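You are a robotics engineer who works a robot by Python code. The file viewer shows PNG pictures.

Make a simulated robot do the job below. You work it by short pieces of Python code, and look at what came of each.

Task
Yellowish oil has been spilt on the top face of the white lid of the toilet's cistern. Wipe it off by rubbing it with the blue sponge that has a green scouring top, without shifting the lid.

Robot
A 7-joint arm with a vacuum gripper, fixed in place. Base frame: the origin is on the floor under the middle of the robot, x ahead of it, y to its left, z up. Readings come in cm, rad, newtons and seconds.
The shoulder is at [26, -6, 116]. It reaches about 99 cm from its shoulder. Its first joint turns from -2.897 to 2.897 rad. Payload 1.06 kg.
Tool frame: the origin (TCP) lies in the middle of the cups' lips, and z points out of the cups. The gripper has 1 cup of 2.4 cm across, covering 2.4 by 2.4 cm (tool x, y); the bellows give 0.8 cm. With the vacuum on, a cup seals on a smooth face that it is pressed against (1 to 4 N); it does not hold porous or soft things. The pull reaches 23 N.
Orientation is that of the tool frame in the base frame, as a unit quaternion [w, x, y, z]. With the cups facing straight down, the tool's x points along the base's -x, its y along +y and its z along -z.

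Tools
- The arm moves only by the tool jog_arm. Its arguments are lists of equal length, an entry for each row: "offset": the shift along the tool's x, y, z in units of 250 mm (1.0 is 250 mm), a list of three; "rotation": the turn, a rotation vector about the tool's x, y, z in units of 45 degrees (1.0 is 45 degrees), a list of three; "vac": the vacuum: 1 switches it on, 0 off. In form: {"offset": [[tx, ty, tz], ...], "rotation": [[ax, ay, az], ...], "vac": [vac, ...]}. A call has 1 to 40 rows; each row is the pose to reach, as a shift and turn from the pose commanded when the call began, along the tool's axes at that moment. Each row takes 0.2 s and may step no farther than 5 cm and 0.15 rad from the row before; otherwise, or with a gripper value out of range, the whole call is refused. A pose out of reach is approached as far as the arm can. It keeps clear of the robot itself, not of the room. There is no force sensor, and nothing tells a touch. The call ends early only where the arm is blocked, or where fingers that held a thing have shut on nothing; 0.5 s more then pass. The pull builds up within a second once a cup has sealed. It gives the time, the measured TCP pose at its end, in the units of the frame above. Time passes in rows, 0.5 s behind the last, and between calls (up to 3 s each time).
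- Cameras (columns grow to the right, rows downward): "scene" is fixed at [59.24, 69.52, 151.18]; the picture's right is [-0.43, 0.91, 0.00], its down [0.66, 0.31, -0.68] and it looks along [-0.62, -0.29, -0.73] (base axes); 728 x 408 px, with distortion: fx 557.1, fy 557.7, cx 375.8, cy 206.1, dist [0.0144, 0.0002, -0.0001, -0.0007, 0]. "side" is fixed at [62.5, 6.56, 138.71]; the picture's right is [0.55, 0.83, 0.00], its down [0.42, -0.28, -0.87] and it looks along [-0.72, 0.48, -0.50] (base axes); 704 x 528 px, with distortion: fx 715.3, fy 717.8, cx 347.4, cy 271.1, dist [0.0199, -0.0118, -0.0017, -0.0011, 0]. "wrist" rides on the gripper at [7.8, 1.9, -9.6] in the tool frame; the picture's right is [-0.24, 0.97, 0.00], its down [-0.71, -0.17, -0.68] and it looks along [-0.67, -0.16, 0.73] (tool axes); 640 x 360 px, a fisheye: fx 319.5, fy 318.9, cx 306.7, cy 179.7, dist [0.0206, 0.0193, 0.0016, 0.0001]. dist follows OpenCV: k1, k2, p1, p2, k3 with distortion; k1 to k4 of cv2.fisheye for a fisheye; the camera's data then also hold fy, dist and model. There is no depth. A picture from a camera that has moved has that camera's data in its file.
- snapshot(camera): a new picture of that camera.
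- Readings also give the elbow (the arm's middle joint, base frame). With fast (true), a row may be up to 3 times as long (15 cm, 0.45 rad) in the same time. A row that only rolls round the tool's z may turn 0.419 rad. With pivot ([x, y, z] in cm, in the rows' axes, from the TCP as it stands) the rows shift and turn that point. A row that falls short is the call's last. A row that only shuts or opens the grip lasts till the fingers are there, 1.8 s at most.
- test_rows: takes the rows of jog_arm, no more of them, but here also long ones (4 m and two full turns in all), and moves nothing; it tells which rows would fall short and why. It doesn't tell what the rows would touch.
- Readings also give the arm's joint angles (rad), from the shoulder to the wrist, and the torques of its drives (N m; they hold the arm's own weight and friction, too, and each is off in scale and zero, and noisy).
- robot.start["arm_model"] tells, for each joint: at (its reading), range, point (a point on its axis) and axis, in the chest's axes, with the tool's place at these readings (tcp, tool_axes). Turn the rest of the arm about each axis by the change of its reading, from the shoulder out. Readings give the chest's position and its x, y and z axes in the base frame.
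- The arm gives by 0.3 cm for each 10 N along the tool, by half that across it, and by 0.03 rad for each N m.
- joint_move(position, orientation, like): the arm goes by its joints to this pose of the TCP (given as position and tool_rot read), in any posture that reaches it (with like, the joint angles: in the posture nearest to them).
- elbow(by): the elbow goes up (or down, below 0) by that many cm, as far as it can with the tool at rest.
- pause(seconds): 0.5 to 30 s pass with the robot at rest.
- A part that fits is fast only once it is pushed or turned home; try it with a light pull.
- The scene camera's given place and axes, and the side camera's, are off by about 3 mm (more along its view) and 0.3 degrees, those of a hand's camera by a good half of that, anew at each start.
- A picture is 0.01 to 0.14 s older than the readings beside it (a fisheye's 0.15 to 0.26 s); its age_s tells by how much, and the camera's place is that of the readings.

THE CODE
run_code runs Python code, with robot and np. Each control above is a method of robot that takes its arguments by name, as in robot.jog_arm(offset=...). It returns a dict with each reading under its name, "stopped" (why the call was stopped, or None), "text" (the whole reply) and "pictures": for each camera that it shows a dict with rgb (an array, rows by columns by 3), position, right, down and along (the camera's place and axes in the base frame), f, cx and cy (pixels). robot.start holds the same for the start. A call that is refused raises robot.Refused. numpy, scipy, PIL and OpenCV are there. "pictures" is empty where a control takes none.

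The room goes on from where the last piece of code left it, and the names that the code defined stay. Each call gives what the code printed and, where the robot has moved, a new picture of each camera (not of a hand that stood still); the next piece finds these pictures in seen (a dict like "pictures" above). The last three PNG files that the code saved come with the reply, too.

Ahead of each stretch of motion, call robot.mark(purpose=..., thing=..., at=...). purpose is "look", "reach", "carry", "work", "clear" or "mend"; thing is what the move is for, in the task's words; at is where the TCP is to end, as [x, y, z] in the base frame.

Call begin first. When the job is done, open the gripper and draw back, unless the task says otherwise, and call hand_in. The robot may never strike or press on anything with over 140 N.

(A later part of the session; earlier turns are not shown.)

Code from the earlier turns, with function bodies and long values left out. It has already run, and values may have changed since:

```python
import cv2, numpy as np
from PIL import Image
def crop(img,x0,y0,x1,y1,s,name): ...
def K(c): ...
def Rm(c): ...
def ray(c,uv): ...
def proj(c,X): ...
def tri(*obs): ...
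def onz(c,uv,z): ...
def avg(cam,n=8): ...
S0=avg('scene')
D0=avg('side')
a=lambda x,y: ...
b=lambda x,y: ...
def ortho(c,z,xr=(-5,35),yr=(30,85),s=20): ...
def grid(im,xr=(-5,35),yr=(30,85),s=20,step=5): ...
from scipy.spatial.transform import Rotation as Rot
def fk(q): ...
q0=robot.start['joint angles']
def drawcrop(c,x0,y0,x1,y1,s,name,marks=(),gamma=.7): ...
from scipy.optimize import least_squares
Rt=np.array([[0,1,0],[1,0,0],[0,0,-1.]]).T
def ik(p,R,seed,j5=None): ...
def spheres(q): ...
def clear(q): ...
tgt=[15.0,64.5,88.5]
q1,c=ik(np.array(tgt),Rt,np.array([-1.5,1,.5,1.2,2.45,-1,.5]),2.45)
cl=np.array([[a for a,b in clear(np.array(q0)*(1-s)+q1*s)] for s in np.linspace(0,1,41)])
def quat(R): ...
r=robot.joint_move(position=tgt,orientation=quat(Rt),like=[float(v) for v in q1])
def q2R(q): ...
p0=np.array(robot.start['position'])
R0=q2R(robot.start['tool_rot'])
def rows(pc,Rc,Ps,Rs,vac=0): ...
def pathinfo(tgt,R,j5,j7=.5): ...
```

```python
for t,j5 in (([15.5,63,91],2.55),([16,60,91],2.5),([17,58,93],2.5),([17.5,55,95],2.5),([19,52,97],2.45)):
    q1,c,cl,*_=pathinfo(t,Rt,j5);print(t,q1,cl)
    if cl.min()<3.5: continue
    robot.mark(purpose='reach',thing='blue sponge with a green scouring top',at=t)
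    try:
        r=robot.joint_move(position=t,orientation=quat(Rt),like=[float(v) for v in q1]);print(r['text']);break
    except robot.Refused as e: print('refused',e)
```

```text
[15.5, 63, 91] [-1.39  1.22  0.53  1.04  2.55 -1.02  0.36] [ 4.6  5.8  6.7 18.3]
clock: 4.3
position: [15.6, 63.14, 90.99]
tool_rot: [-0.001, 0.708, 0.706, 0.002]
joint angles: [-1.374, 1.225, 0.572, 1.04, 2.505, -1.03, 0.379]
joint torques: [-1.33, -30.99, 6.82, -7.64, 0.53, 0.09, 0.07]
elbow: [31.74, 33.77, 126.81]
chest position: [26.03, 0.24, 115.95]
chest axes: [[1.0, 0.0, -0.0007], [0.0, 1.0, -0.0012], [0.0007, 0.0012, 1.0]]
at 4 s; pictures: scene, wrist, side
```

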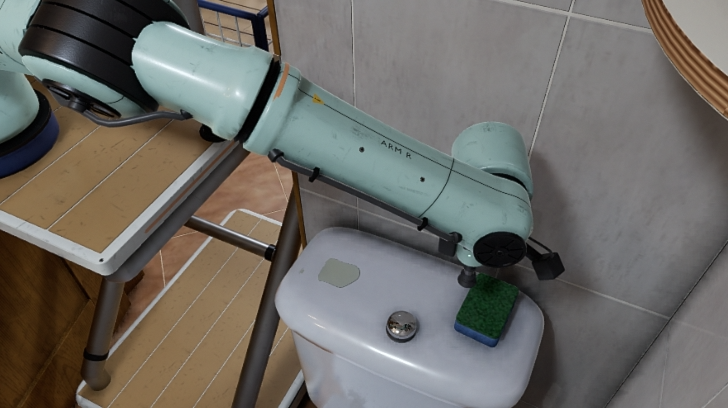

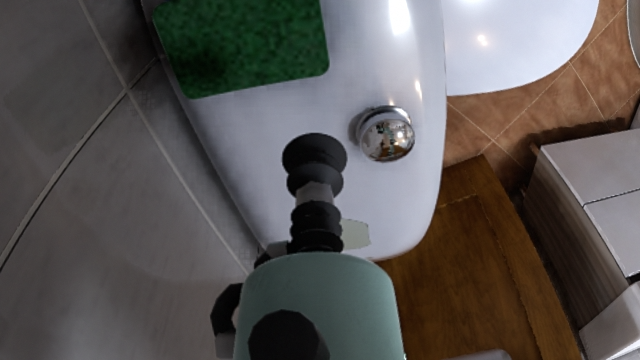

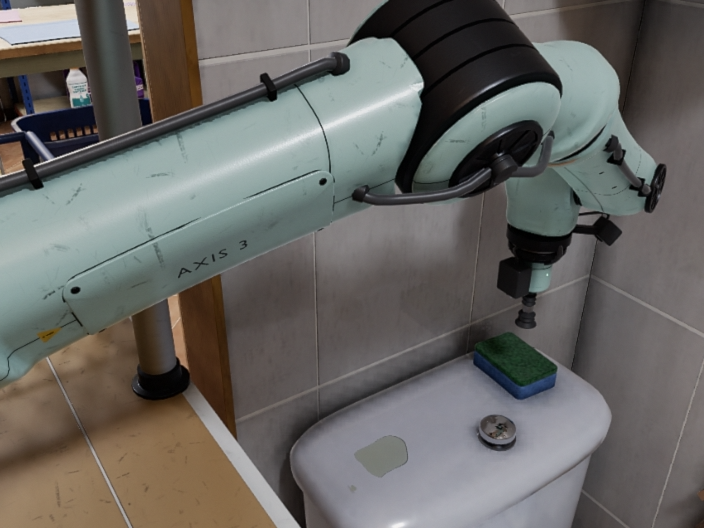

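```python
S1=avg('scene');D1=avg('side');W1=avg('wrist')
kw=dict(xr=(3,30),yr=(31,62),s=25)
Image.fromarray(np.vstack([np.hstack([grid(ortho(S0,80.8,**kw),**kw),grid(ortho(D0,80.8,**kw),**kw)]),np.hstack([grid(ortho(S1,80.8,**kw),**kw),grid(ortho(D1,80.8,**kw),**kw)])])).save('a.png')
p1=np.array(r['position'])
drawcrop(S1,430,240,550,360,6,'t1.png',[(p1,'tcp')]);drawcrop(D1,460,285,580,405,6,'t2.png',[(p1,'tcp')])
Image.fromarray(np.hstack([np.array(Image.open('t1.png')),np.array(Image.open('t2.png'))])).save('b.png')
import os;os.remove('t1.png');os.remove('t2.png')
drawcrop(W1,110,0,460,280,4,'c.png',[(p1,'tcp')])
```

```text
at 4 s; pictures: a.png, b.png, c.png
```

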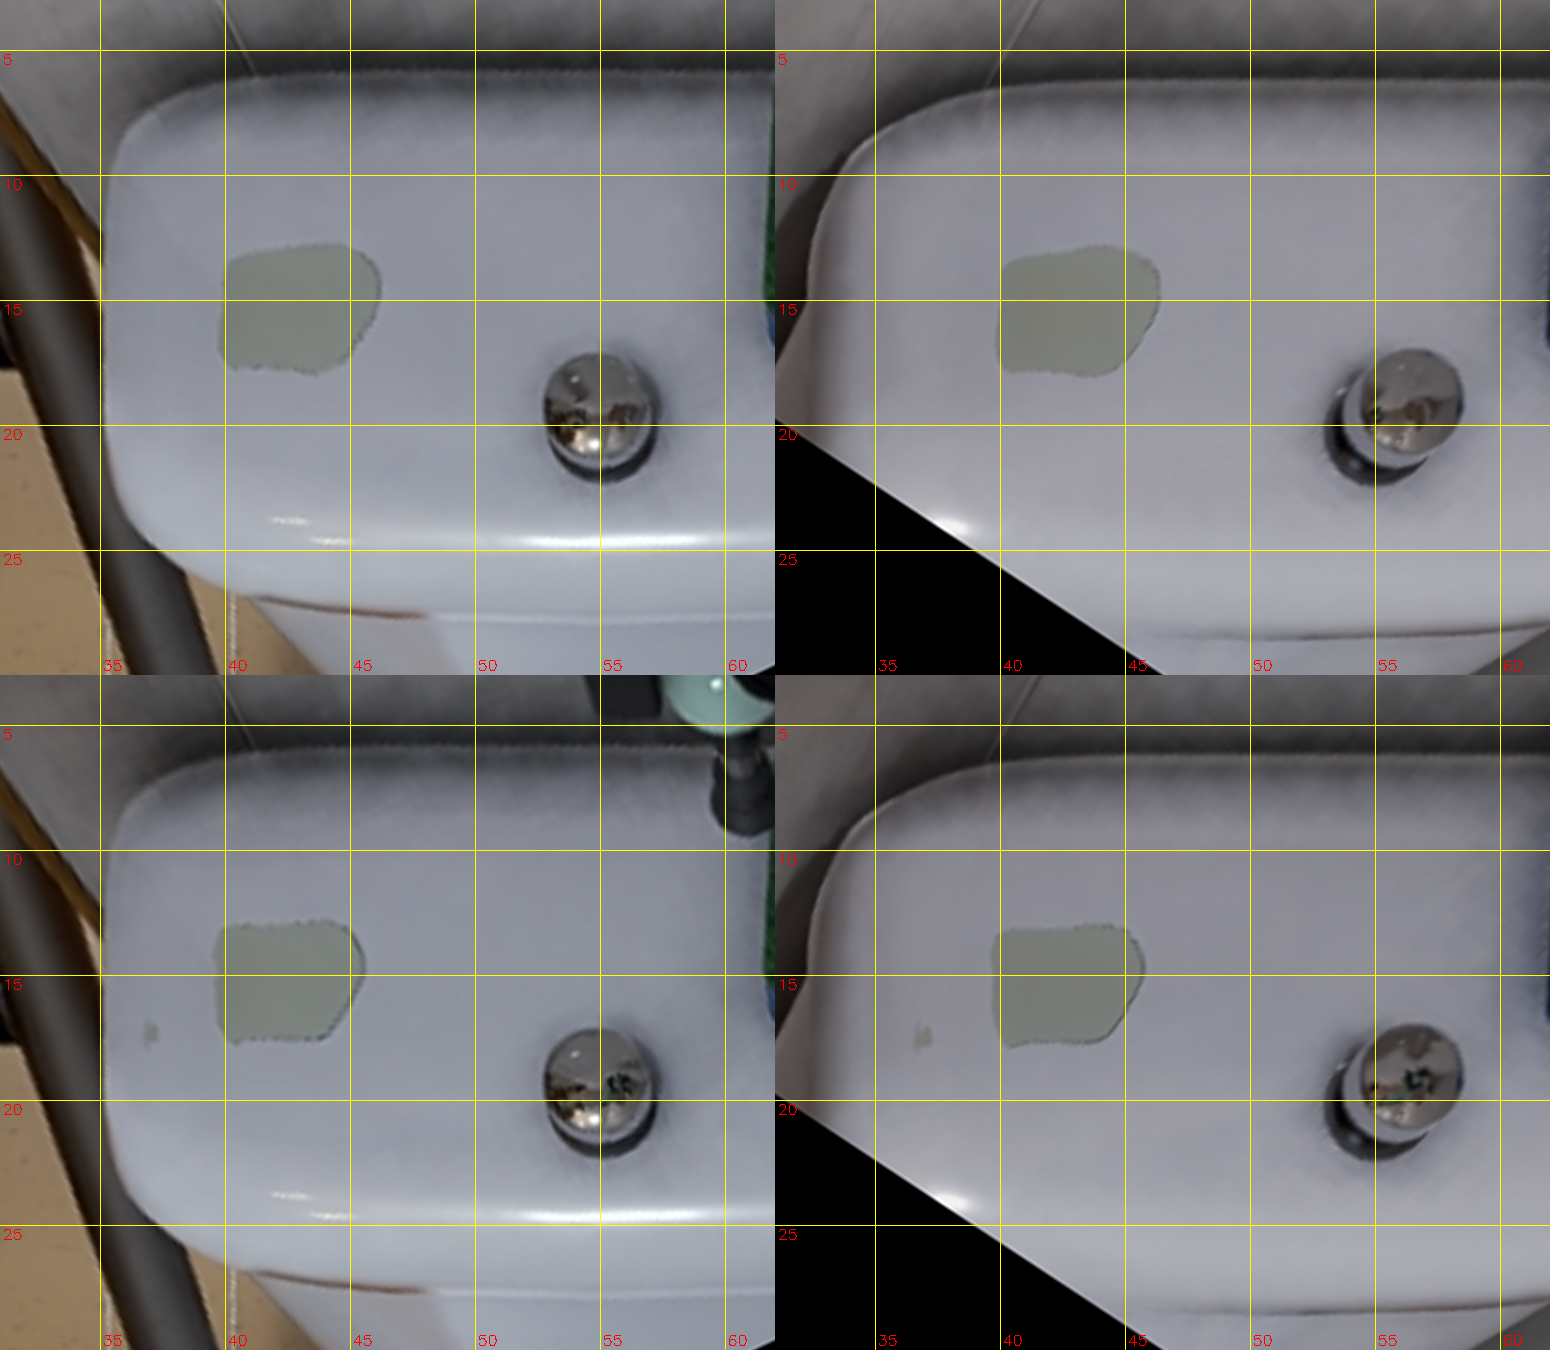

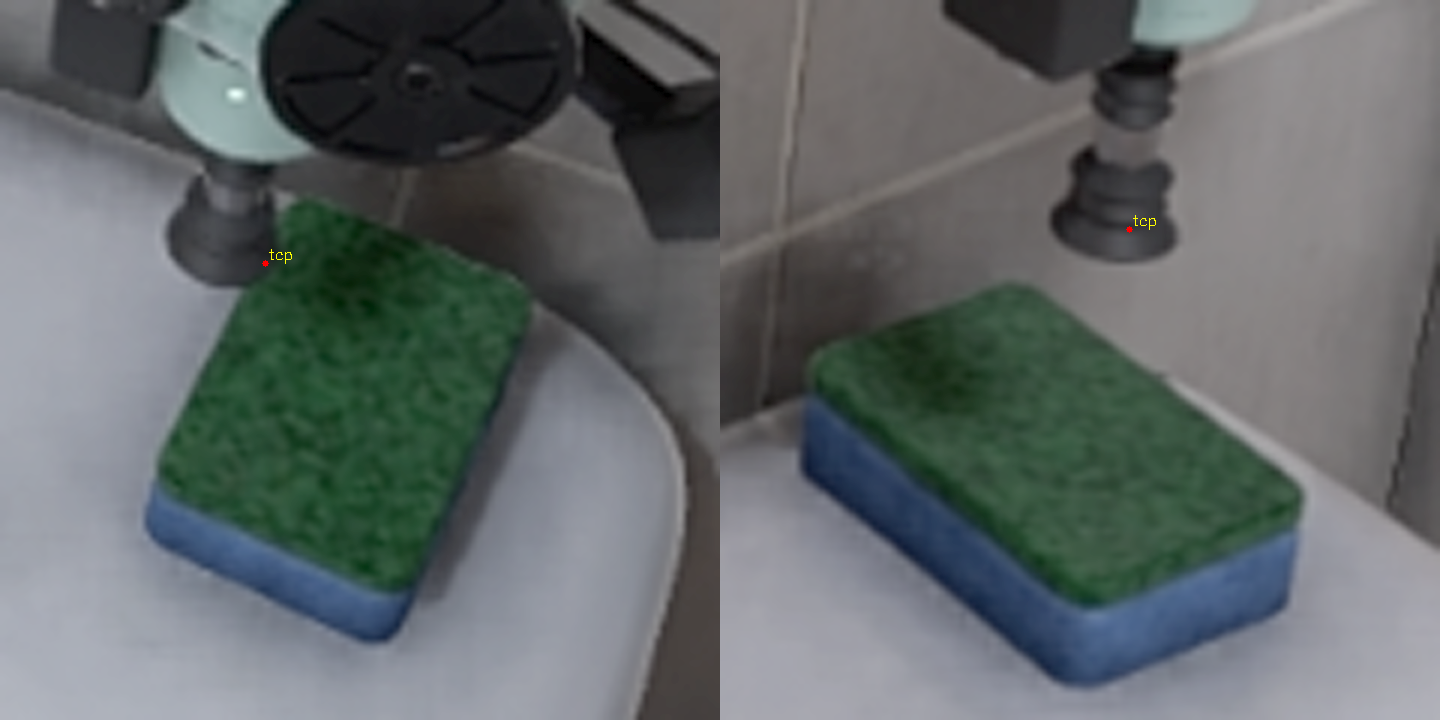

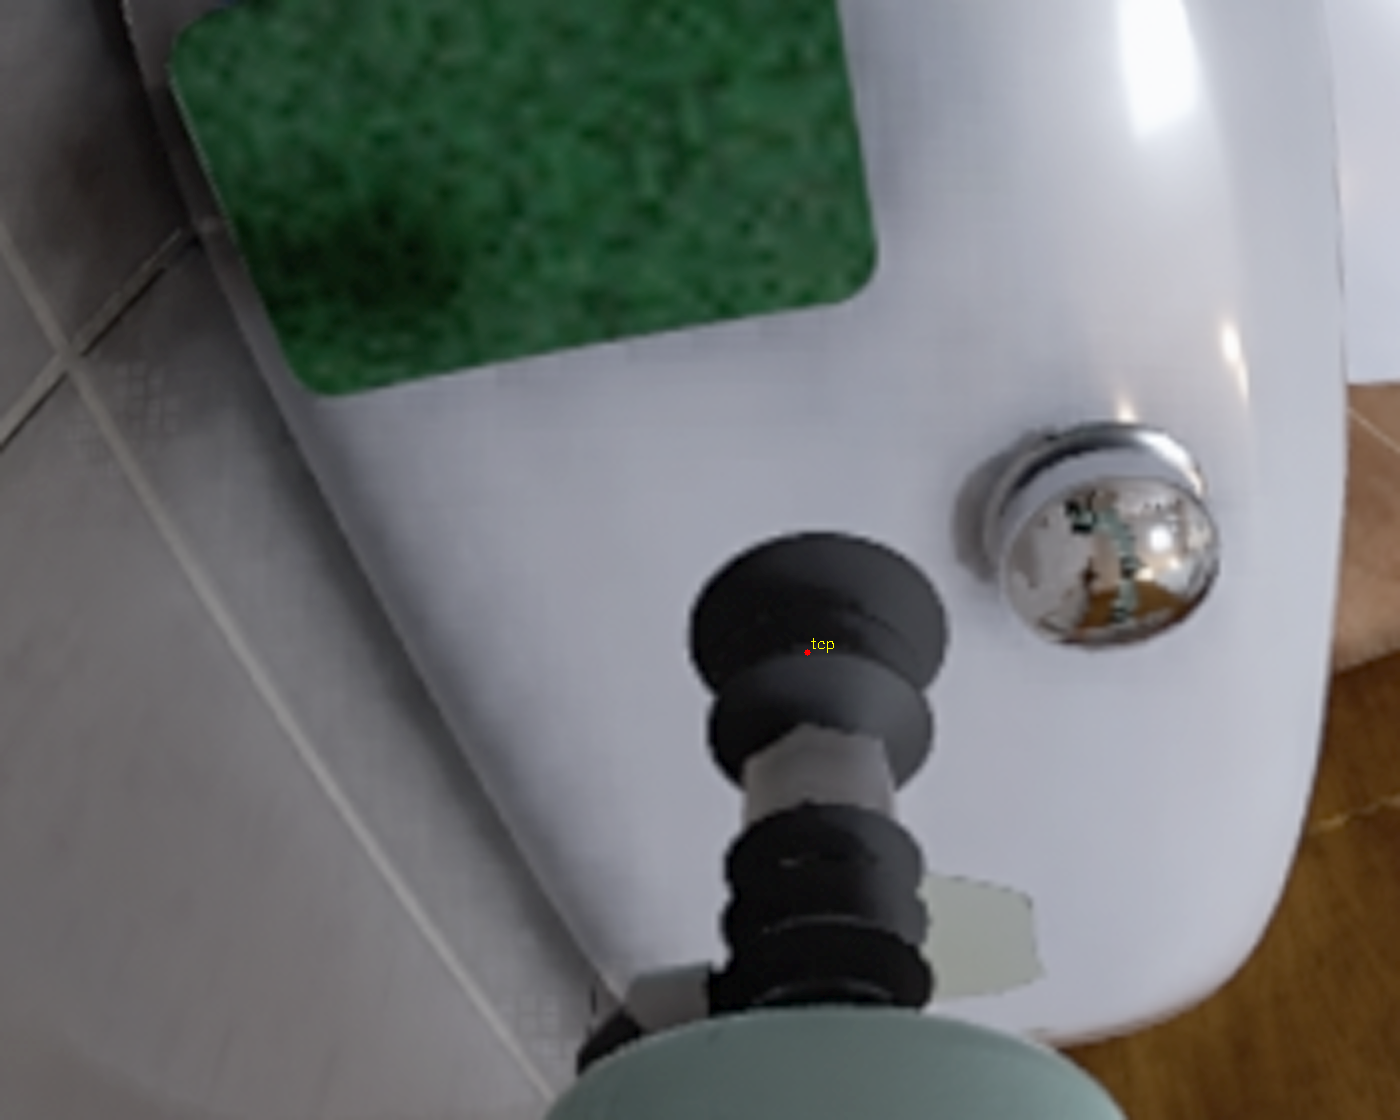

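```python
cr=lambda x0,y0,s:(lambda x,y:(x0+(x+.5)/s-.5,y0+(y+.5)/s-.5))
s1=cr(430,240,6);d1=cr(460-120,285,6);w1=cr(110,0,4)
known=[(p0,{'S':cr(220,30,6)(387,882),'D':cr(360,110,5)(347,874)}),(p1,{'S':s1(225,239),'D':d1(1114,227),'W':w1(818,636)})]
unk={'bl':{'S':s1(289,190),'D':d1(800,357),'W':w1(313,403)},
'br':{'S':s1(542,291),'D':d1(1018,272),'W':w1(158,42)},
'fr':{'S':s1(407,600),'D':d1(1316,491)},
'fl':{'S':s1(152,470),'D':d1(1084,588),'W':w1(884,293)},
'flb':{'S':s1(140,534),'D':d1(1080,695)},
'button':{'S':a(568,462),'D':b(871,476),'W':w1(1110,562)},
'w1':{'S':a(964,202),'D':b(759,65),'W':w1(66,358)},
'w2':{'S':a(391,2),'D':b(151,318)},'c':{'S':(669,319),'D':(590,276)},'w3':{'S':(569,13),'D':(498,18)},
'o1':{'S':a(284,209),'D':b(311,586)},'o2':{'S':a(234,283),'D':b(398,677)}}
base={'S':S1,'D':D1,'W':W1}
def adj(c,v):
    c=dict(c);R=Rot.from_rotvec(v[3:]).as_matrix();c['position']=c['position']+v[:3]
    for k in('right','down','along'):c[k]=R@c[k]
    return c
names=list(unk)
def res(x):
    C={k:adj(base[k],x[6*i:6*i+6]) for i,k in enumerate('SDW')};r=[]
    for i,s in enumerate((1,1,.6)): r+=list(x[6*i:6*i+3]/(.35*s))+list(x[6*i+3:6*i+6]/(.0055*s))
    for X,o in known:
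        for k,uv in o.items(): r+=list((proj(C[k],X)[0]-uv)/(.5 if k!='W' else 1))
    for j,n in enumerate(names):
        for k,uv in unk[n].items(): r+=list((proj(C[k],x[18+3*j:21+3*j])[0]-uv)/(.6 if k!='W' else 1.5))
    return np.array(r)
x0=np.r_[np.zeros(18),np.concatenate([tri(*[(base[k],uv) for k,uv in unk[n].items()])[0] for n in names])]
sol=least_squares(res,x0);x=sol.x;print(sol.cost,x[:18].round(3))
sd=np.sqrt(np.diag(np.linalg.inv(sol.jac.T@sol.jac)))
for j,n in enumerate(names):print(n,x[18+3*j:21+3*j].round(2),sd[18+3*j:21+3*j].round(2))
vS,vD,vW=x[:6].copy(),x[6:12].copy(),x[12:18].copy()
kw=dict(xr=(2,30),yr=(31,76),s=22)
zl=float(np.mean([x[18+3*names.index(n)+2] for n in('o1','o2','flb')]));print(zl)
Image.fromarray(np.vstack([grid(ortho(adj(S1,vS),zl,**kw),**kw),grid(ortho(adj(D1,vD),zl,**kw),**kw)])).save('a.png')
Image.fromarray(grid(ortho(adj(W1,vW),zl,**kw),**kw)).save('b.png')
print(robot.snapshot(camera='side')['text'])
```

```text
12.845656274655667 [-0.02   0.405 -0.166  0.007 -0.001 -0.004 -0.134  0.171 -0.047 -0.
 -0.001 -0.003 -0.147 -0.198 -0.053 -0.001 -0.    -0.   ]
bl [ 7.42 63.28 82.8 ] [0.11 0.07 0.13]
br [ 7.66 69.71 82.76] [0.12 0.09 0.16]
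fr [17.08 69.16 82.71] [0.11 0.1  0.15]
fl [16.6  62.77 82.78] [0.07 0.07 0.11]
flb [16.75 62.85 80.1 ] [0.11 0.09 0.15]
button [19.74 56.04 81.45] [0.08 0.07 0.11]
w1 [ 3.96 65.68 83.24] [0.13 0.08 0.14]
w2 [ 3.95 41.28 83.2 ] [0.16 0.1  0.17]
c [ 4.26 89.97 83.1 ] [0.19 0.16 0.21]
w3 [  3.62  65.61 123.13] [0.18 0.12 0.11]
o1 [13.06 40.95 79.85] [0.14 0.09 0.17]
o2 [17.21 40.96 79.93] [0.13 0.09 0.16]
79.96046938254314
taken
at 4 s; pictures: a.png, b.png
```

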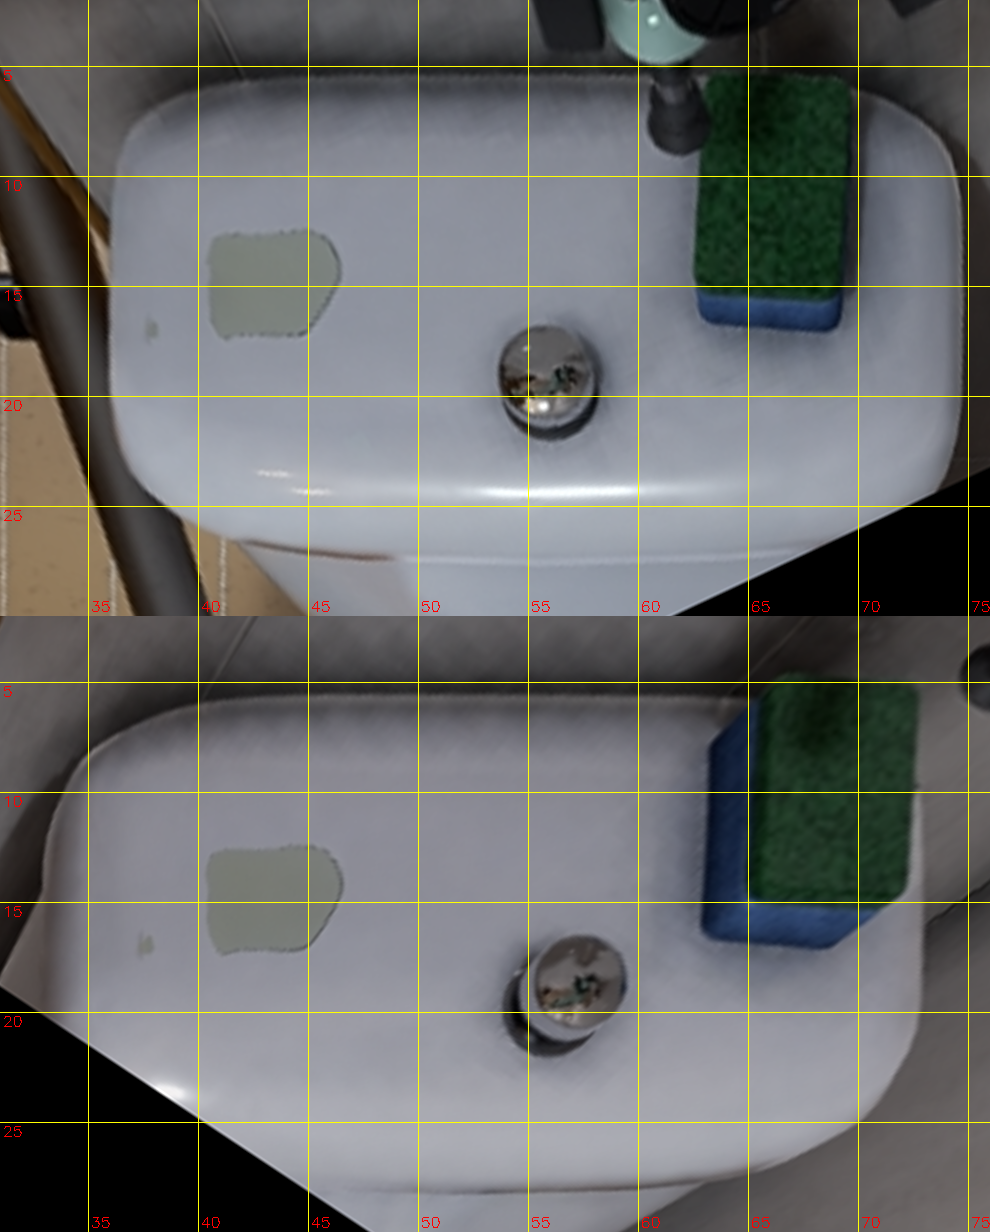

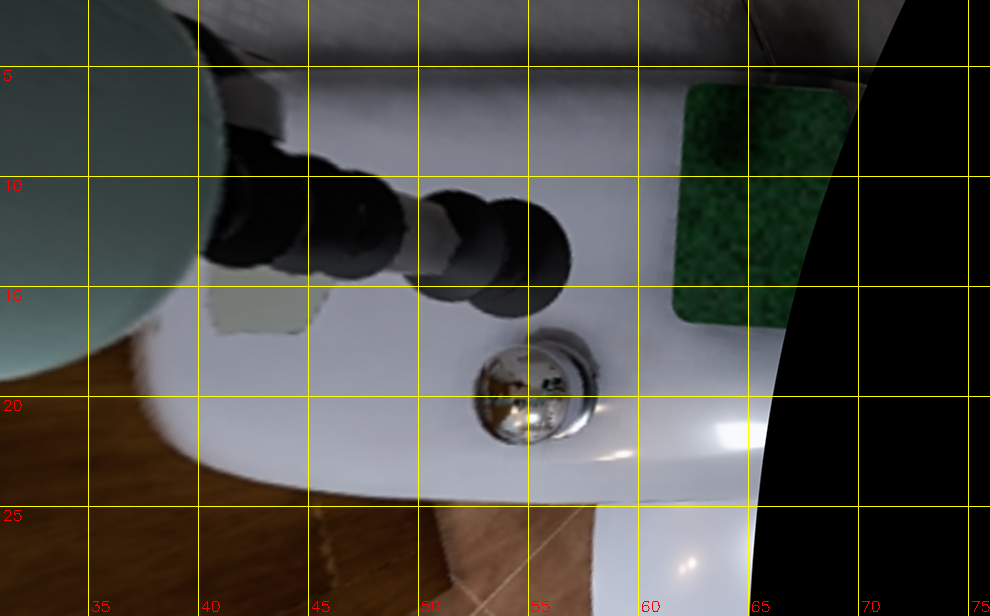

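```python
pc=np.array([15.55,63.07,91.0]);Rc=Rt.copy()
LOG=[r]
def go(Ps,Rs=None,vac=0,test=True):
    global pc,Rc,r
    Ps=[np.array(p,float) for p in Ps]
    if Rs is None: Rs=[Rc]*len(Ps)
    A=rows(pc,Rc,Ps,Rs,vac)
    if test:
        t=robot.test_rows(**A)['text']
        assert 'every row is in reach' in t,t
    r=robot.jog_arm(**A);LOG.append(r);pc=Ps[-1];Rc=Rs[-1]
    print(r['text']);print('cmd',pc,'clear',[(float(a),b) for a,b in clear(r['joint angles'])]);return r
def bez(C,ts):
    C=np.array(C,float);from math import comb
    n=len(C)-1
    return [sum(comb(n,i)*t**i*(1-t)**(n-i)*C[i] for i in range(n+1)) for t in ts]
end=[12.2,66.2,82.0]
ts=[.08,.22,.38,.53,.66,.77,.86,.93,.975,1]
Ps=bez([pc,[13,65.4,88.5],[12.2,66.2,86],[12.2,66.2,84],end],ts);print(np.round(Ps,2))
robot.mark(purpose='reach',thing='blue sponge with a green scouring top',at=end)
go(Ps)
```

```text
[[14.8  63.76 90.2 ]
 [13.77 64.71 88.82]
 [12.98 65.45 87.29]
 [12.54 65.87 85.92]
 [12.33 66.08 84.79]
 [12.24 66.16 83.86]
 [12.21 66.19 83.13]
 [12.2  66.2  82.56]
 [12.2  66.2  82.2 ]
 [12.2  66.2  82.  ]]
clock: 6.7
position: [12.09, 66.05, 81.82]
tool_rot: [0.0, 0.709, 0.706, -0.001]
joint angles: [-1.484, 1.482, 0.592, 0.71, 2.461, -1.079, 0.34]
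joint torques: [-1.56, -32.61, 5.93, -7.35, 0.45, 0.23, 0.15]
elbow: [27.19, 35.5, 116.45]
joints allow a turn about the tool's z of: [2.793, -3.316]
chest position: [26.03, 0.25, 115.95]
chest axes: [[1.0, 0.0, -0.0007], [0.0, 1.0, -0.0013], [0.0007, 0.0013, 1.0]]
cmd [12.2 66.2 82. ] clear [(2.7, 'wrist'), (10.7, 'elbow'), (15.8, 'bulge2'), (11.7, 'elbow')]
at 7 s; pictures: scene, wrist, side
```

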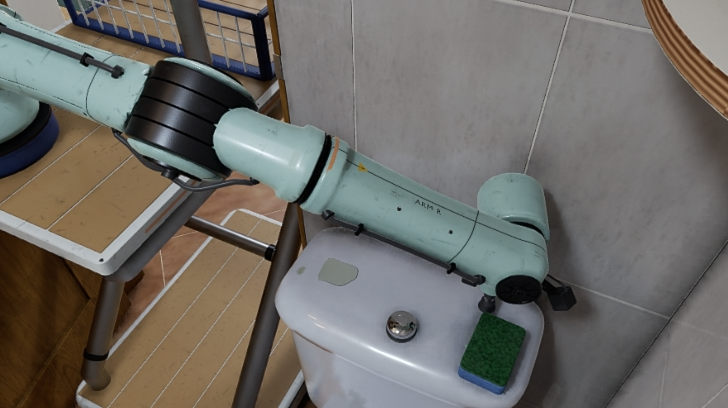

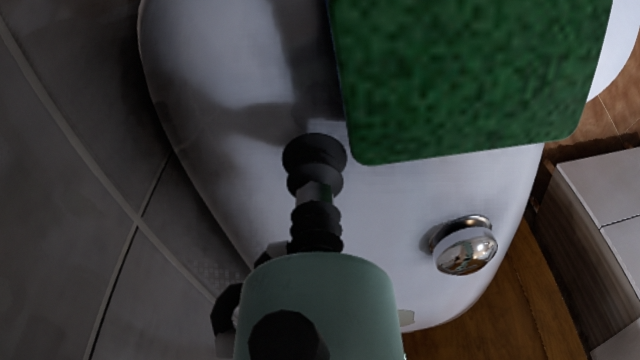

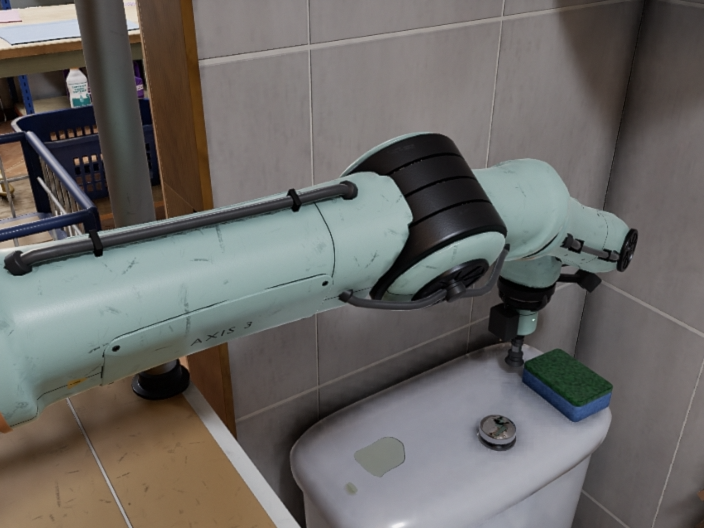

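```python
RW=Rt.copy()
def cams(n=6):
    S=adj(avg('scene',n),vS);D=adj(avg('side',n),vD)
    M=q2R(r['tool_rot'])@RW.T
    W=adj(avg('wrist',n),np.r_[M@vW[:3],M@vW[3:]]);return S,D,W
S2,D2,W2=cams()
kw=dict(xr=(4,30),yr=(54,78),s=22)
Image.fromarray(np.hstack([grid(ortho(c,82.8,**kw),**kw) for c in (S2,D2,W2)])).save('a.png')
def two(S,D,bs,bd,s,name,marks=()):
    drawcrop(S,*bs,s,'/tmp/t1.png',marks);drawcrop(D,*bd,s,'/tmp/t2.png',marks)
    im=np.hstack([np.array(Image.open('/tmp/t1.png')),np.array(Image.open('/tmp/t2.png'))]);os.remove('/tmp/t1.png');os.remove('/tmp/t2.png')
    Image.fromarray(im).save(name)
two(S2,D2,(440,285,560,405),(500,320,620,440),6,'b.png',[(r['position'],'tcp')])
kw=dict(xr=(3,30),yr=(31,62),s=25)
Image.fromarray(np.hstack([grid(ortho(c,79.96,**kw),**kw) for c in (S2,D2)])).save('c.png')
```

```text
at 7 s; pictures: a.png, b.png, c.png
```

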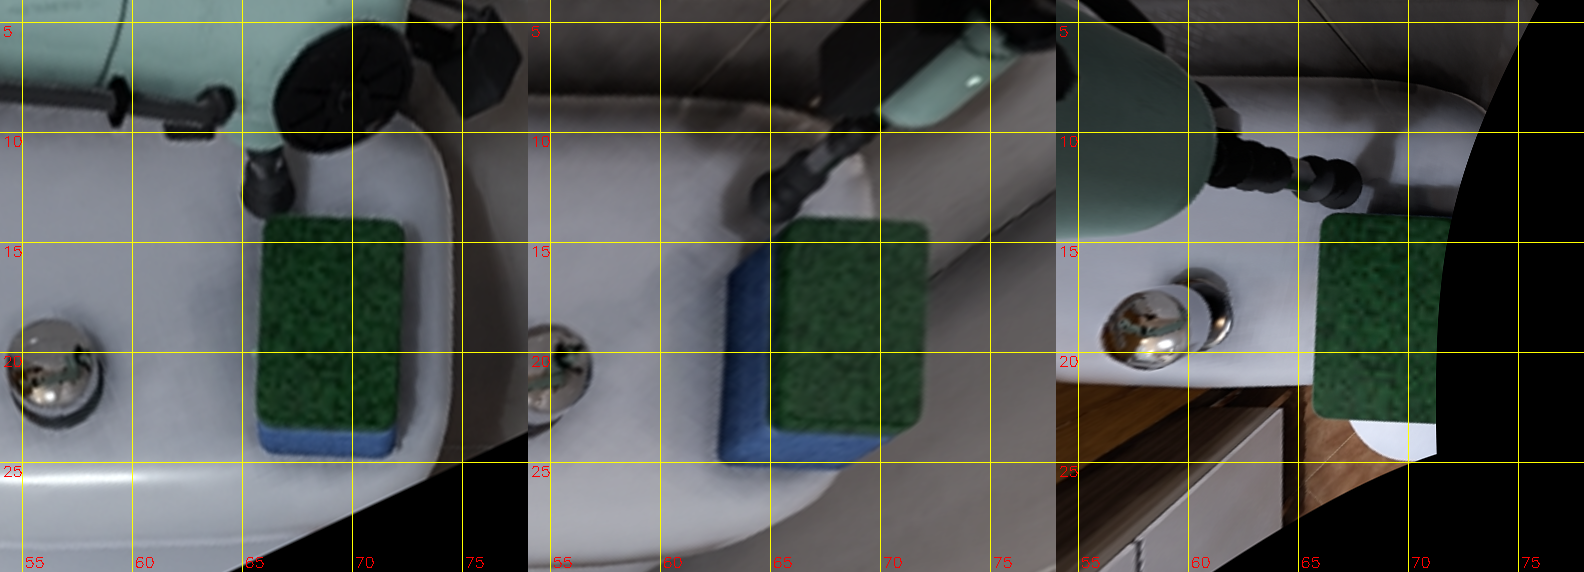

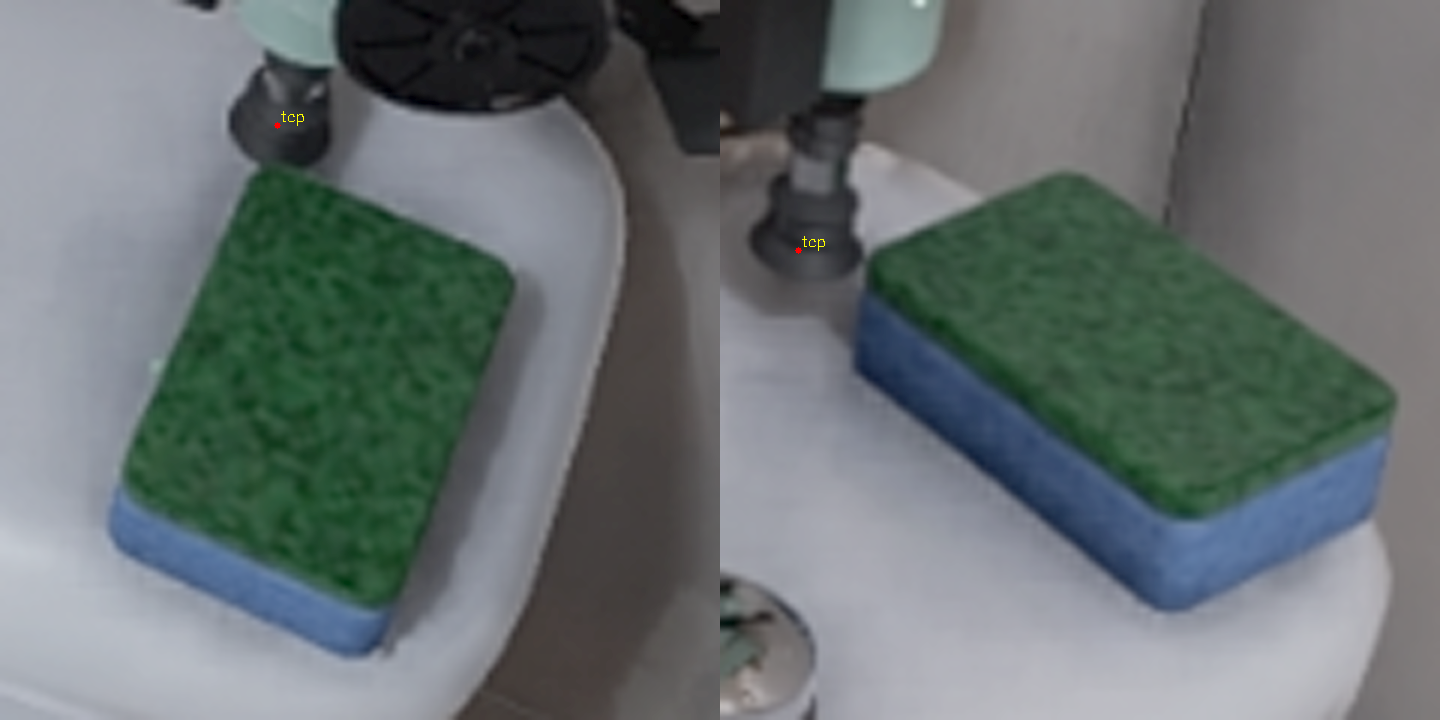

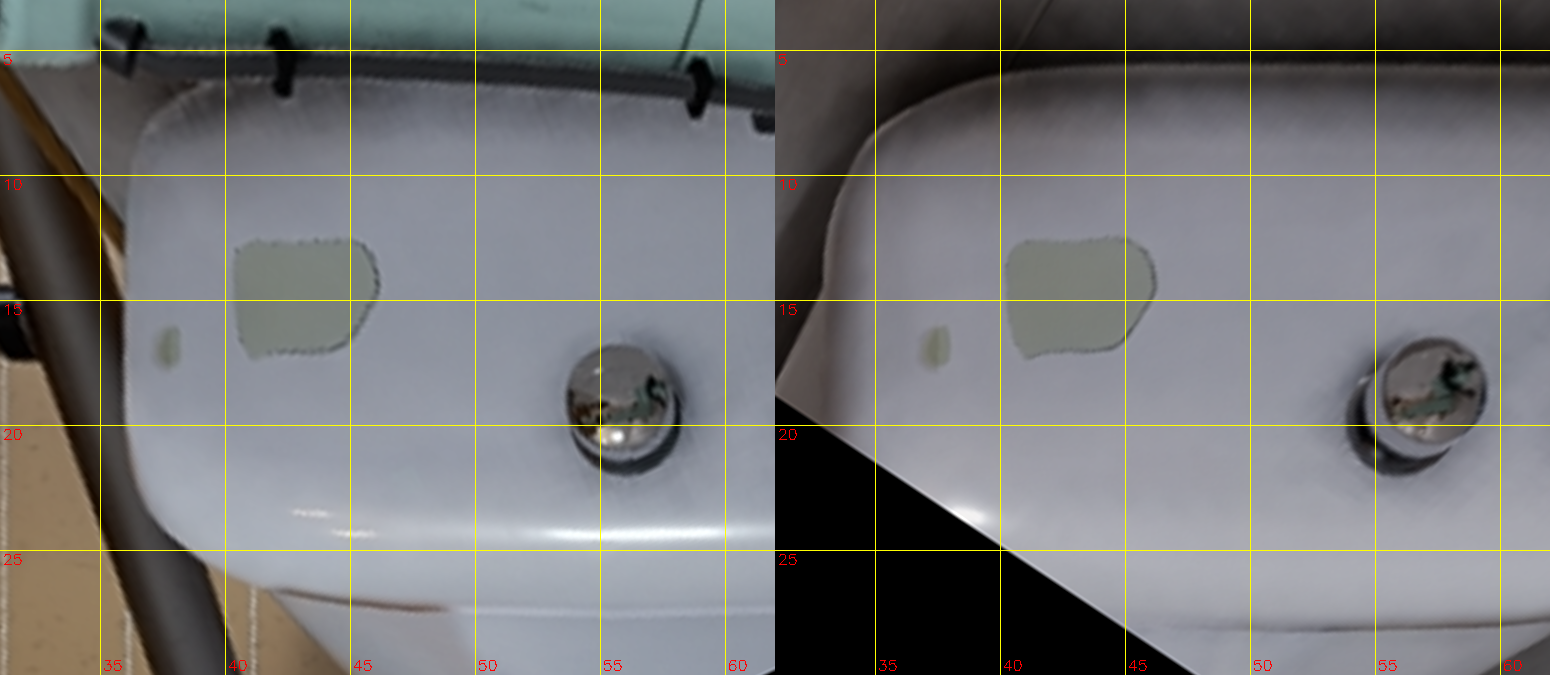

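```python
from scipy.spatial import ConvexHull
def masks(c,s=3):
    im=cv2.resize(cv2.GaussianBlur(c['rgb'],(0,0),.5),None,fx=s,fy=s,interpolation=cv2.INTER_CUBIC).astype(float)
    R,G,B=im[...,0],im[...,1],im[...,2]
    g=(G>1.3*R+2)&(G>1.15*B);bl=(B>1.55*R+3)&(B>1.15*G)
    return g,bl
def contour(c,guess,s=3):
    g,bl=masks(c,s);m=(g|bl).astype(np.uint8)
    m=cv2.morphologyEx(m,cv2.MORPH_CLOSE,np.ones((9,9),np.uint8))
    roi=np.zeros_like(m);H=proj(c,boxpts(guess,(13,10,4.5),dz=.8));H=H[ConvexHull(H).vertices]
    cv2.fillConvexPoly(roi,(H*s).astype(np.int32),1);m*=roi
    cs,_=cv2.findContours(m,cv2.RETR_EXTERNAL,cv2.CHAIN_APPROX_NONE)
    if not cs:return np.zeros((0,2))
    C=max(cs,key=cv2.contourArea);hull=cv2.convexHull(C);C=C[::4,0,:]
    keep=[abs(cv2.pointPolygonTest(hull,(float(u),float(v)),True))<2.5 and 3<u<m.shape[1]-4 and 3<v<m.shape[0]-4 for u,v in C]
    return (C[keep]+.5)/s-.5
def boxpts(v,dim,rc=.7,dz=0):
    L,Wd,H=dim;o=[]
    for k,(sx,sy) in enumerate([(1,1),(-1,1),(-1,-1),(1,-1)]):
        for t in np.linspace(0,np.pi/2,5)+k*np.pi/2:
            o.append([sx*(L/2-rc)+rc*np.cos(t),sy*(Wd/2-rc)+rc*np.sin(t)])
    o=np.array(o);X=np.r_[np.c_[o,np.full(len(o),dz)],np.c_[o,np.full(len(o),dz-H)]]
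    return Rot.from_rotvec(v[3:6]).apply(X)+v[:3]
def fit(Cs,guess,dim=(9.3,6.4,2.8),free=False,draw=None):
    guess=np.array(guess,float);data=[]
    for c in Cs:
        uv=contour(c,guess)
        if len(uv)<10: continue
        d=ray(c,uv)@Rm(c).T;data.append((c,d[:,:2]/d[:,2:]))
    def f(v):
        X=boxpts(v,v[6:9] if free else dim);o=[]
        for c,n in data:
            Y=(X-c['position'])@Rm(c).T;h=ConvexHull(Y[:,:2]/Y[:,2:]).equations
            o.append((n@h[:,:2].T+h[:,2]).max(1)*c['f']*(.4 if c['model']=='fisheye' else 1))
        return np.concatenate(o)
    s=least_squares(f,np.r_[guess,dim] if free else guess,loss='soft_l1',f_scale=.5)
    s=least_squares(f,s.x,loss='cauchy',f_scale=.5)
    return s.x,np.median(np.abs(s.fun))
np.set_printoptions(suppress=True,precision=3)
v,e=fit([adj(S0,vS),adj(D0,vD),adj(W1,vW)],[12.2,66.2,82.8,0,0,-.05],free=True);print(v,e);DIM=v[6:9]
print(fit([S2,D2,W2],[18.6,69,82.8,0,0,-.05],DIM))
print(fit([S2,D2],[18.6,69,82.8,0,0,-.05],DIM))
print(fit([adj(S0,vS),adj(D0,vD)],[12.2,66.2,82.8,0,0,-.05],DIM))
print(fit([adj(r['pictures']['scene'],vS),adj(r['pictures']['side'],vD)],[18.6,69,82.8,0,0,-.05],DIM) if 'side' in r['pictures'] else r['pictures'].keys())
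print(robot.snapshot(camera='wrist')['pictures']['wrist']['position'],W2['position']-vW[:3],np.array(r['position'])+q2R(r['tool_rot'])@[7.8,1.9,-9.6])
```

```text
[12.117 66.293 82.605 -0.044 -0.005 -0.058  9.479  6.372  2.667] 0.20231193165717015
(array([18.535, 68.941, 82.655, -0.008,  0.009, -0.051]), np.float64(0.21642959156287522))
(array([18.506, 69.01 , 82.536, -0.005, -0.003, -0.043]), np.float64(0.23628207109820823))
(array([12.163, 66.289, 82.617, -0.044, -0.01 , -0.055]), np.float64(0.16305727850776577))
dict_keys([])
[13.96 73.92 91.47] [13.959 73.921 91.47 ] [14.037 73.855 91.406]
at 7 s; pictures: none, as the robot has not moved
```

```python
end=[18.5,68.95,82.3]
Ps=[[12.2,66.2,83.0],[12.4,66.3,84.3],[13.7,66.85,85.2],[15.7,67.7,85.3],[17.4,68.45,84.8],[18.3,68.85,84.0],[18.5,68.95,83.3],[18.5,68.95,82.85],[18.5,68.95,82.55],end]
robot.mark(purpose='mend',thing='blue sponge with a green scouring top',at=end)
go(Ps)
S3,D3,W3=cams()
sp,e=fit([S3,D3,W3],[18.5,69,82.65,0,0,-.05],DIM);print(sp,e)
two(S3,D3,(440,285,560,405),(500,320,620,440),6,'b.png',[(r['position'],'tcp')])
```

```text
clock: 8.9
position: [18.45, 68.82, 82.39]
tool_rot: [0.0, 0.709, 0.706, 0.0]
joint angles: [-1.436, 1.539, 0.604, 0.543, 2.475, -1.159, 0.194]
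joint torques: [-1.64, -31.92, 4.83, -7.52, 0.45, 0.2, 0.09]
elbow: [29.37, 35.26, 113.94]
joints allow a turn about the tool's z of: [2.793, -3.142]
chest position: [26.03, 0.24, 115.95]
chest axes: [[1.0, 0.0, -0.0007], [0.0, 1.0, -0.0012], [0.0007, 0.0012, 1.0]]
cmd [18.5  68.95 82.3 ] clear [(9.0, 'wrist'), (12.1, 'elbow'), (16.4, 'wrist'), (9.6, 'elbow')]
[18.53  69.096 82.487 -0.025 -0.008 -0.048] 0.31128872716415207
at 9 s; pictures: scene, wrist, side, b.png
```

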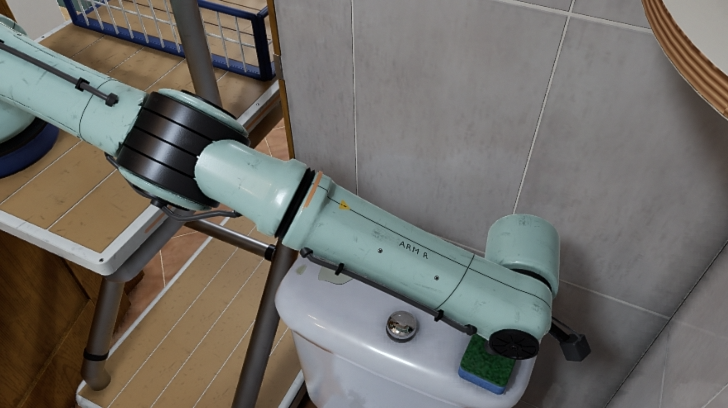

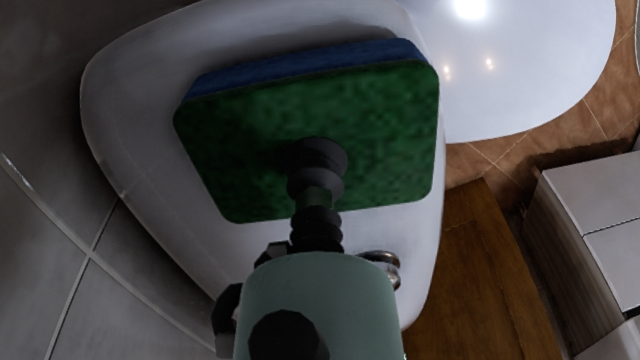

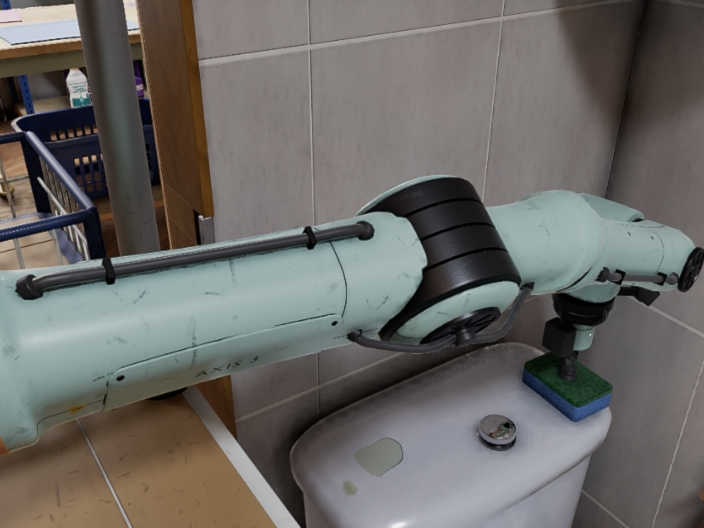

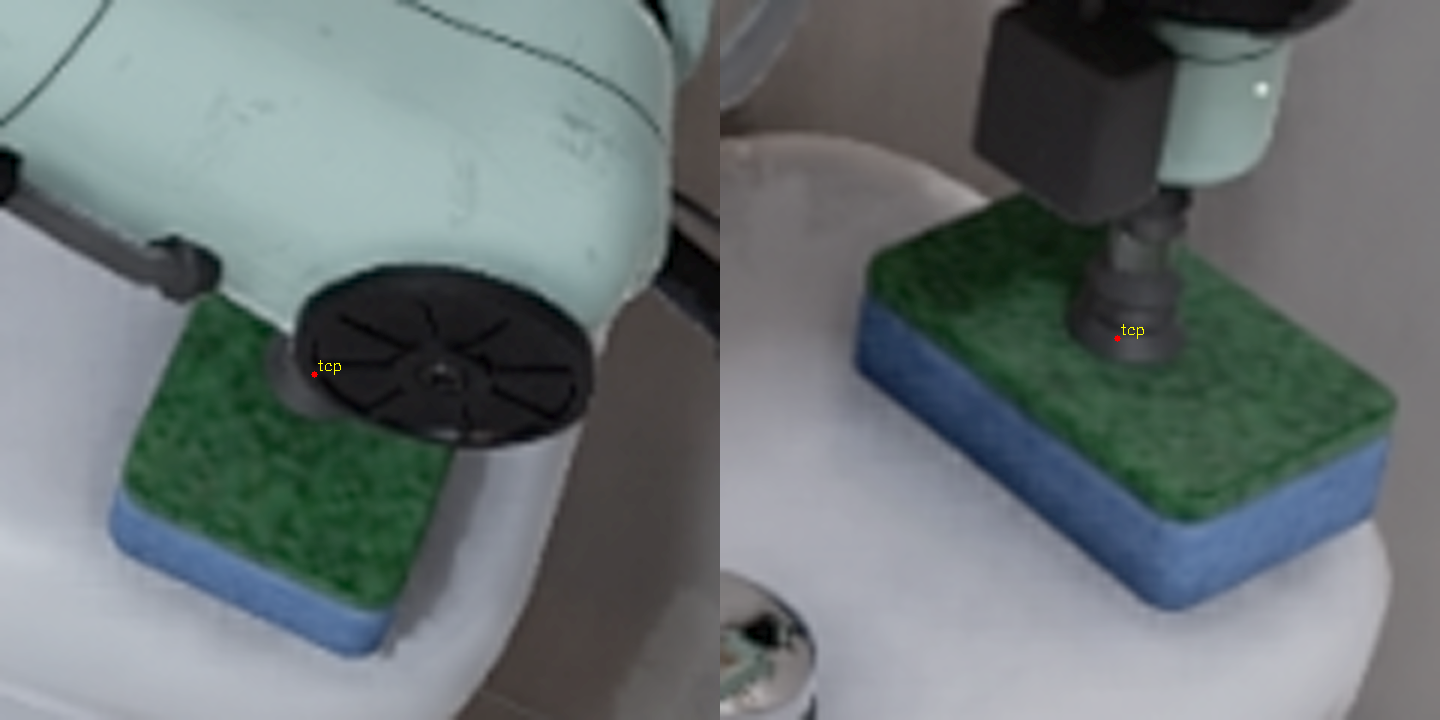

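```python
zp=81.85
end=[14.3,66.2,zp]
Ps=[[18.5,68.95,82.0],[18.4,68.9,zp],[17.8,68.5,zp],[16.8,67.9,zp],[15.7,67.2,zp],[14.8,66.6,zp],end]
robot.mark(purpose='carry',thing='blue sponge with a green scouring top',at=end)
go(Ps)
def look(name='a.png'):
    global sp,S,D,W
    S,D,W=cams()
    g=np.r_[r['position'][0],r['position'][1],82.6,0,0,sp[5]]
    sp,e=fit([S,D,W],g,DIM);print('sponge',sp,round(e,2),'rel',sp[:3]-r['position'])
    kw=dict(xr=(2,30),yr=(29,76),s=22)
    Image.fromarray(np.vstack([grid(ortho(c,79.96,**kw),**kw) for c in (S,D)])).save(name)
look()
```

```text
clock: 10.8
position: [14.19, 66.16, 82.12]
tool_rot: [0.0, 0.709, 0.706, 0.0]
joint angles: [-1.445, 1.478, 0.618, 0.728, 2.429, -1.077, 0.328]
joint torques: [-1.31, -31.15, 6.05, -6.36, 0.45, 0.07, 0.13]
elbow: [28.84, 35.21, 116.43]
joints allow a turn about the tool's z of: [2.793, -3.316]
chest position: [26.03, 0.24, 115.95]
chest axes: [[1.0, 0.0, -0.0007], [0.0, 1.0, -0.0012], [0.0007, 0.0012, 1.0]]
cmd [14.3  66.2  81.85] clear [(4.7, 'wrist'), (11.8, 'elbow'), (16.2, 'bulge2'), (11.8, 'elbow')]
sponge [14.194 66.329 82.317 -0.048 -0.078 -0.003] 0.34 rel [0.004 0.169 0.197]
at 11 s; pictures: scene, wrist, side, a.png
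```

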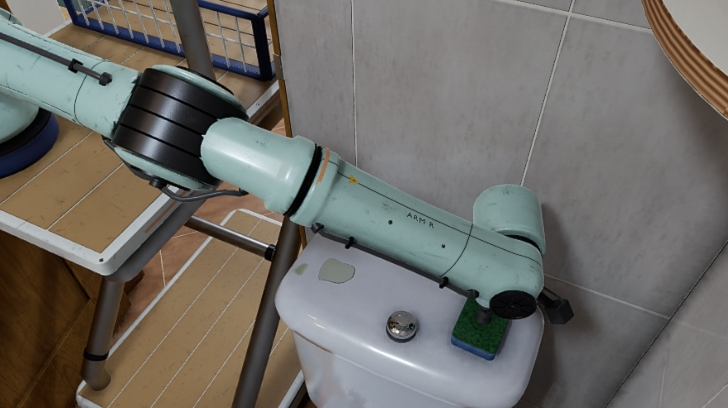

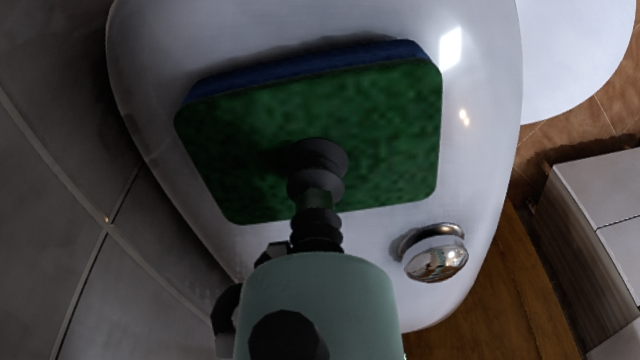

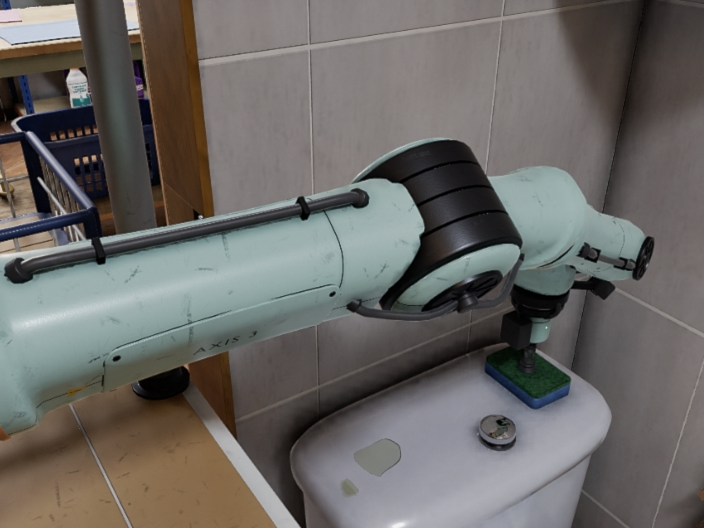

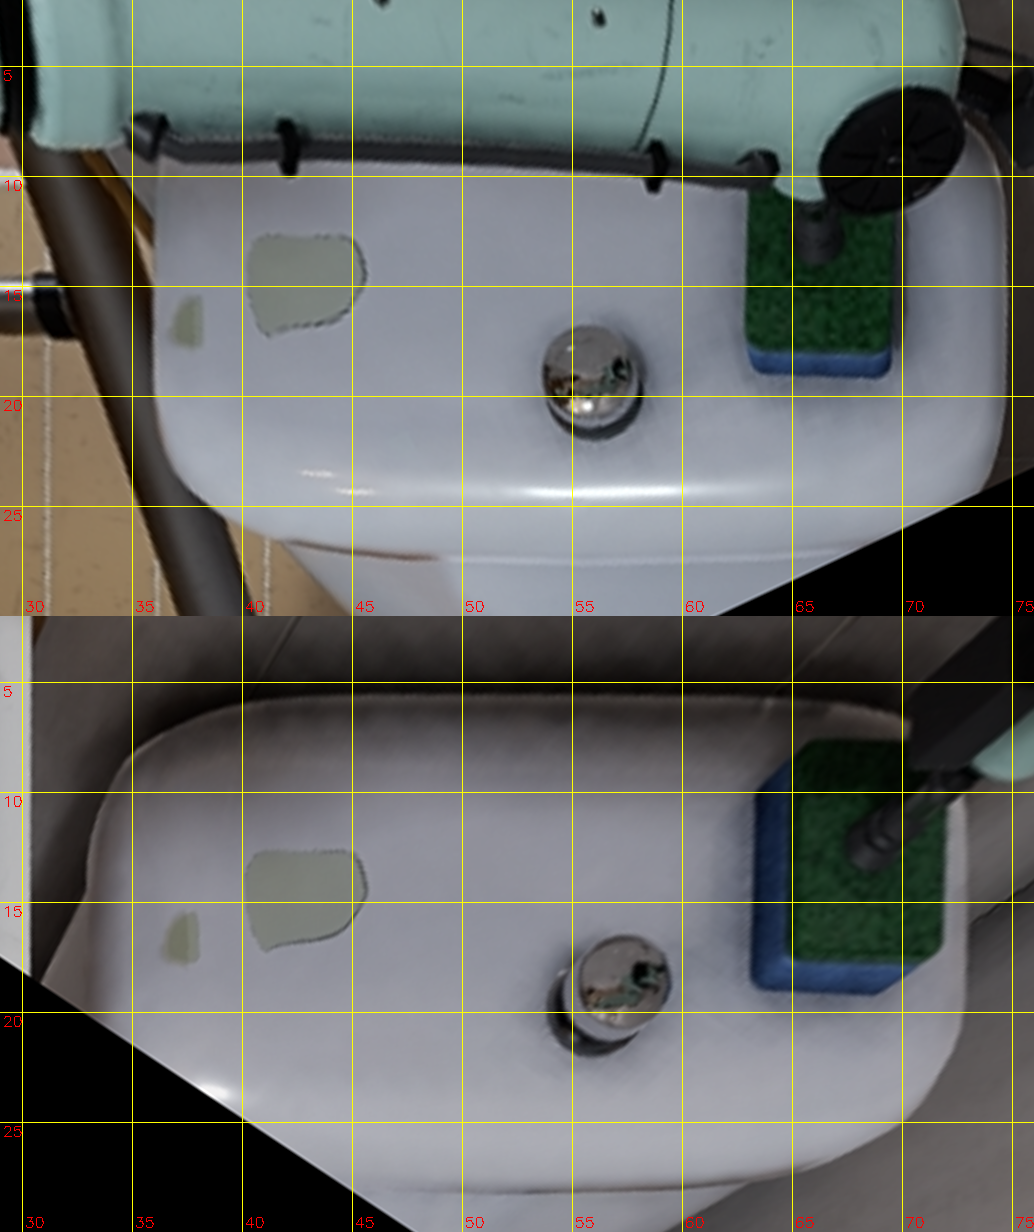

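```python
from scipy.interpolate import PchipInterpolator
Ps=[[13.7,65.7],[12.7,64.6],[11.9,62.9],[11.6,60.7],[11.6,58.2],[11.6,55.7],[11.6,53.4],[12.0,51.5],[13.0,50.0],[14.0,48.8],[14.7,47.7],[15.0,46.7],[15.0,45.9],[15.0,45.3]]
Ps=[p+[zp] for p in Ps]
def btn(p,yaw=0):
    X=boxpts(np.r_[p[0],p[1],82,0,0,yaw],DIM)[:20,:2].astype(np.float32)
    return -cv2.pointPolygonTest(X.reshape(-1,1,2),(19.74,56.04),True)-2.3
print([round(btn(p),1) for p in Ps])
robot.mark(purpose='work',thing='yellowish oil on the cistern lid',at=Ps[-1])
go(Ps);look()
```

```text
[4.5, 3.8, 2.8, 1.6, 1.1, 1.1, 1.1, 1.2, 1.5, 2.0, 2.9, 3.9, 4.7, 5.3]
clock: 14.0
position: [15.04, 45.36, 81.99]
tool_rot: [0.0, 0.709, 0.706, 0.0]
joint angles: [-1.285, 1.147, 0.572, 1.669, 2.164, -0.637, 0.846]
joint torques: [-2.65, -24.24, 6.96, -4.02, 0.3, 0.21, 0.16]
elbow: [35.17, 31.88, 129.87]
joints allow a turn about the tool's z of: [2.618, -4.014]
chest position: [26.04, 0.21, 115.95]
chest axes: [[1.0, 0.0, -0.0008], [0.0, 1.0, -0.001], [0.0008, 0.001, 1.0]]
cmd [15.   45.3  81.85] clear [(5.5, 'wrist'), (13.4, 'fore'), (23.6, 'bulge2'), (13.4, 'box')]
sponge [15.108 45.885 82.335 -0.02  -0.102 -0.031] 0.27 rel [0.068 0.525 0.345]
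at 14 s; pictures: scene, wrist, side, a.png
```

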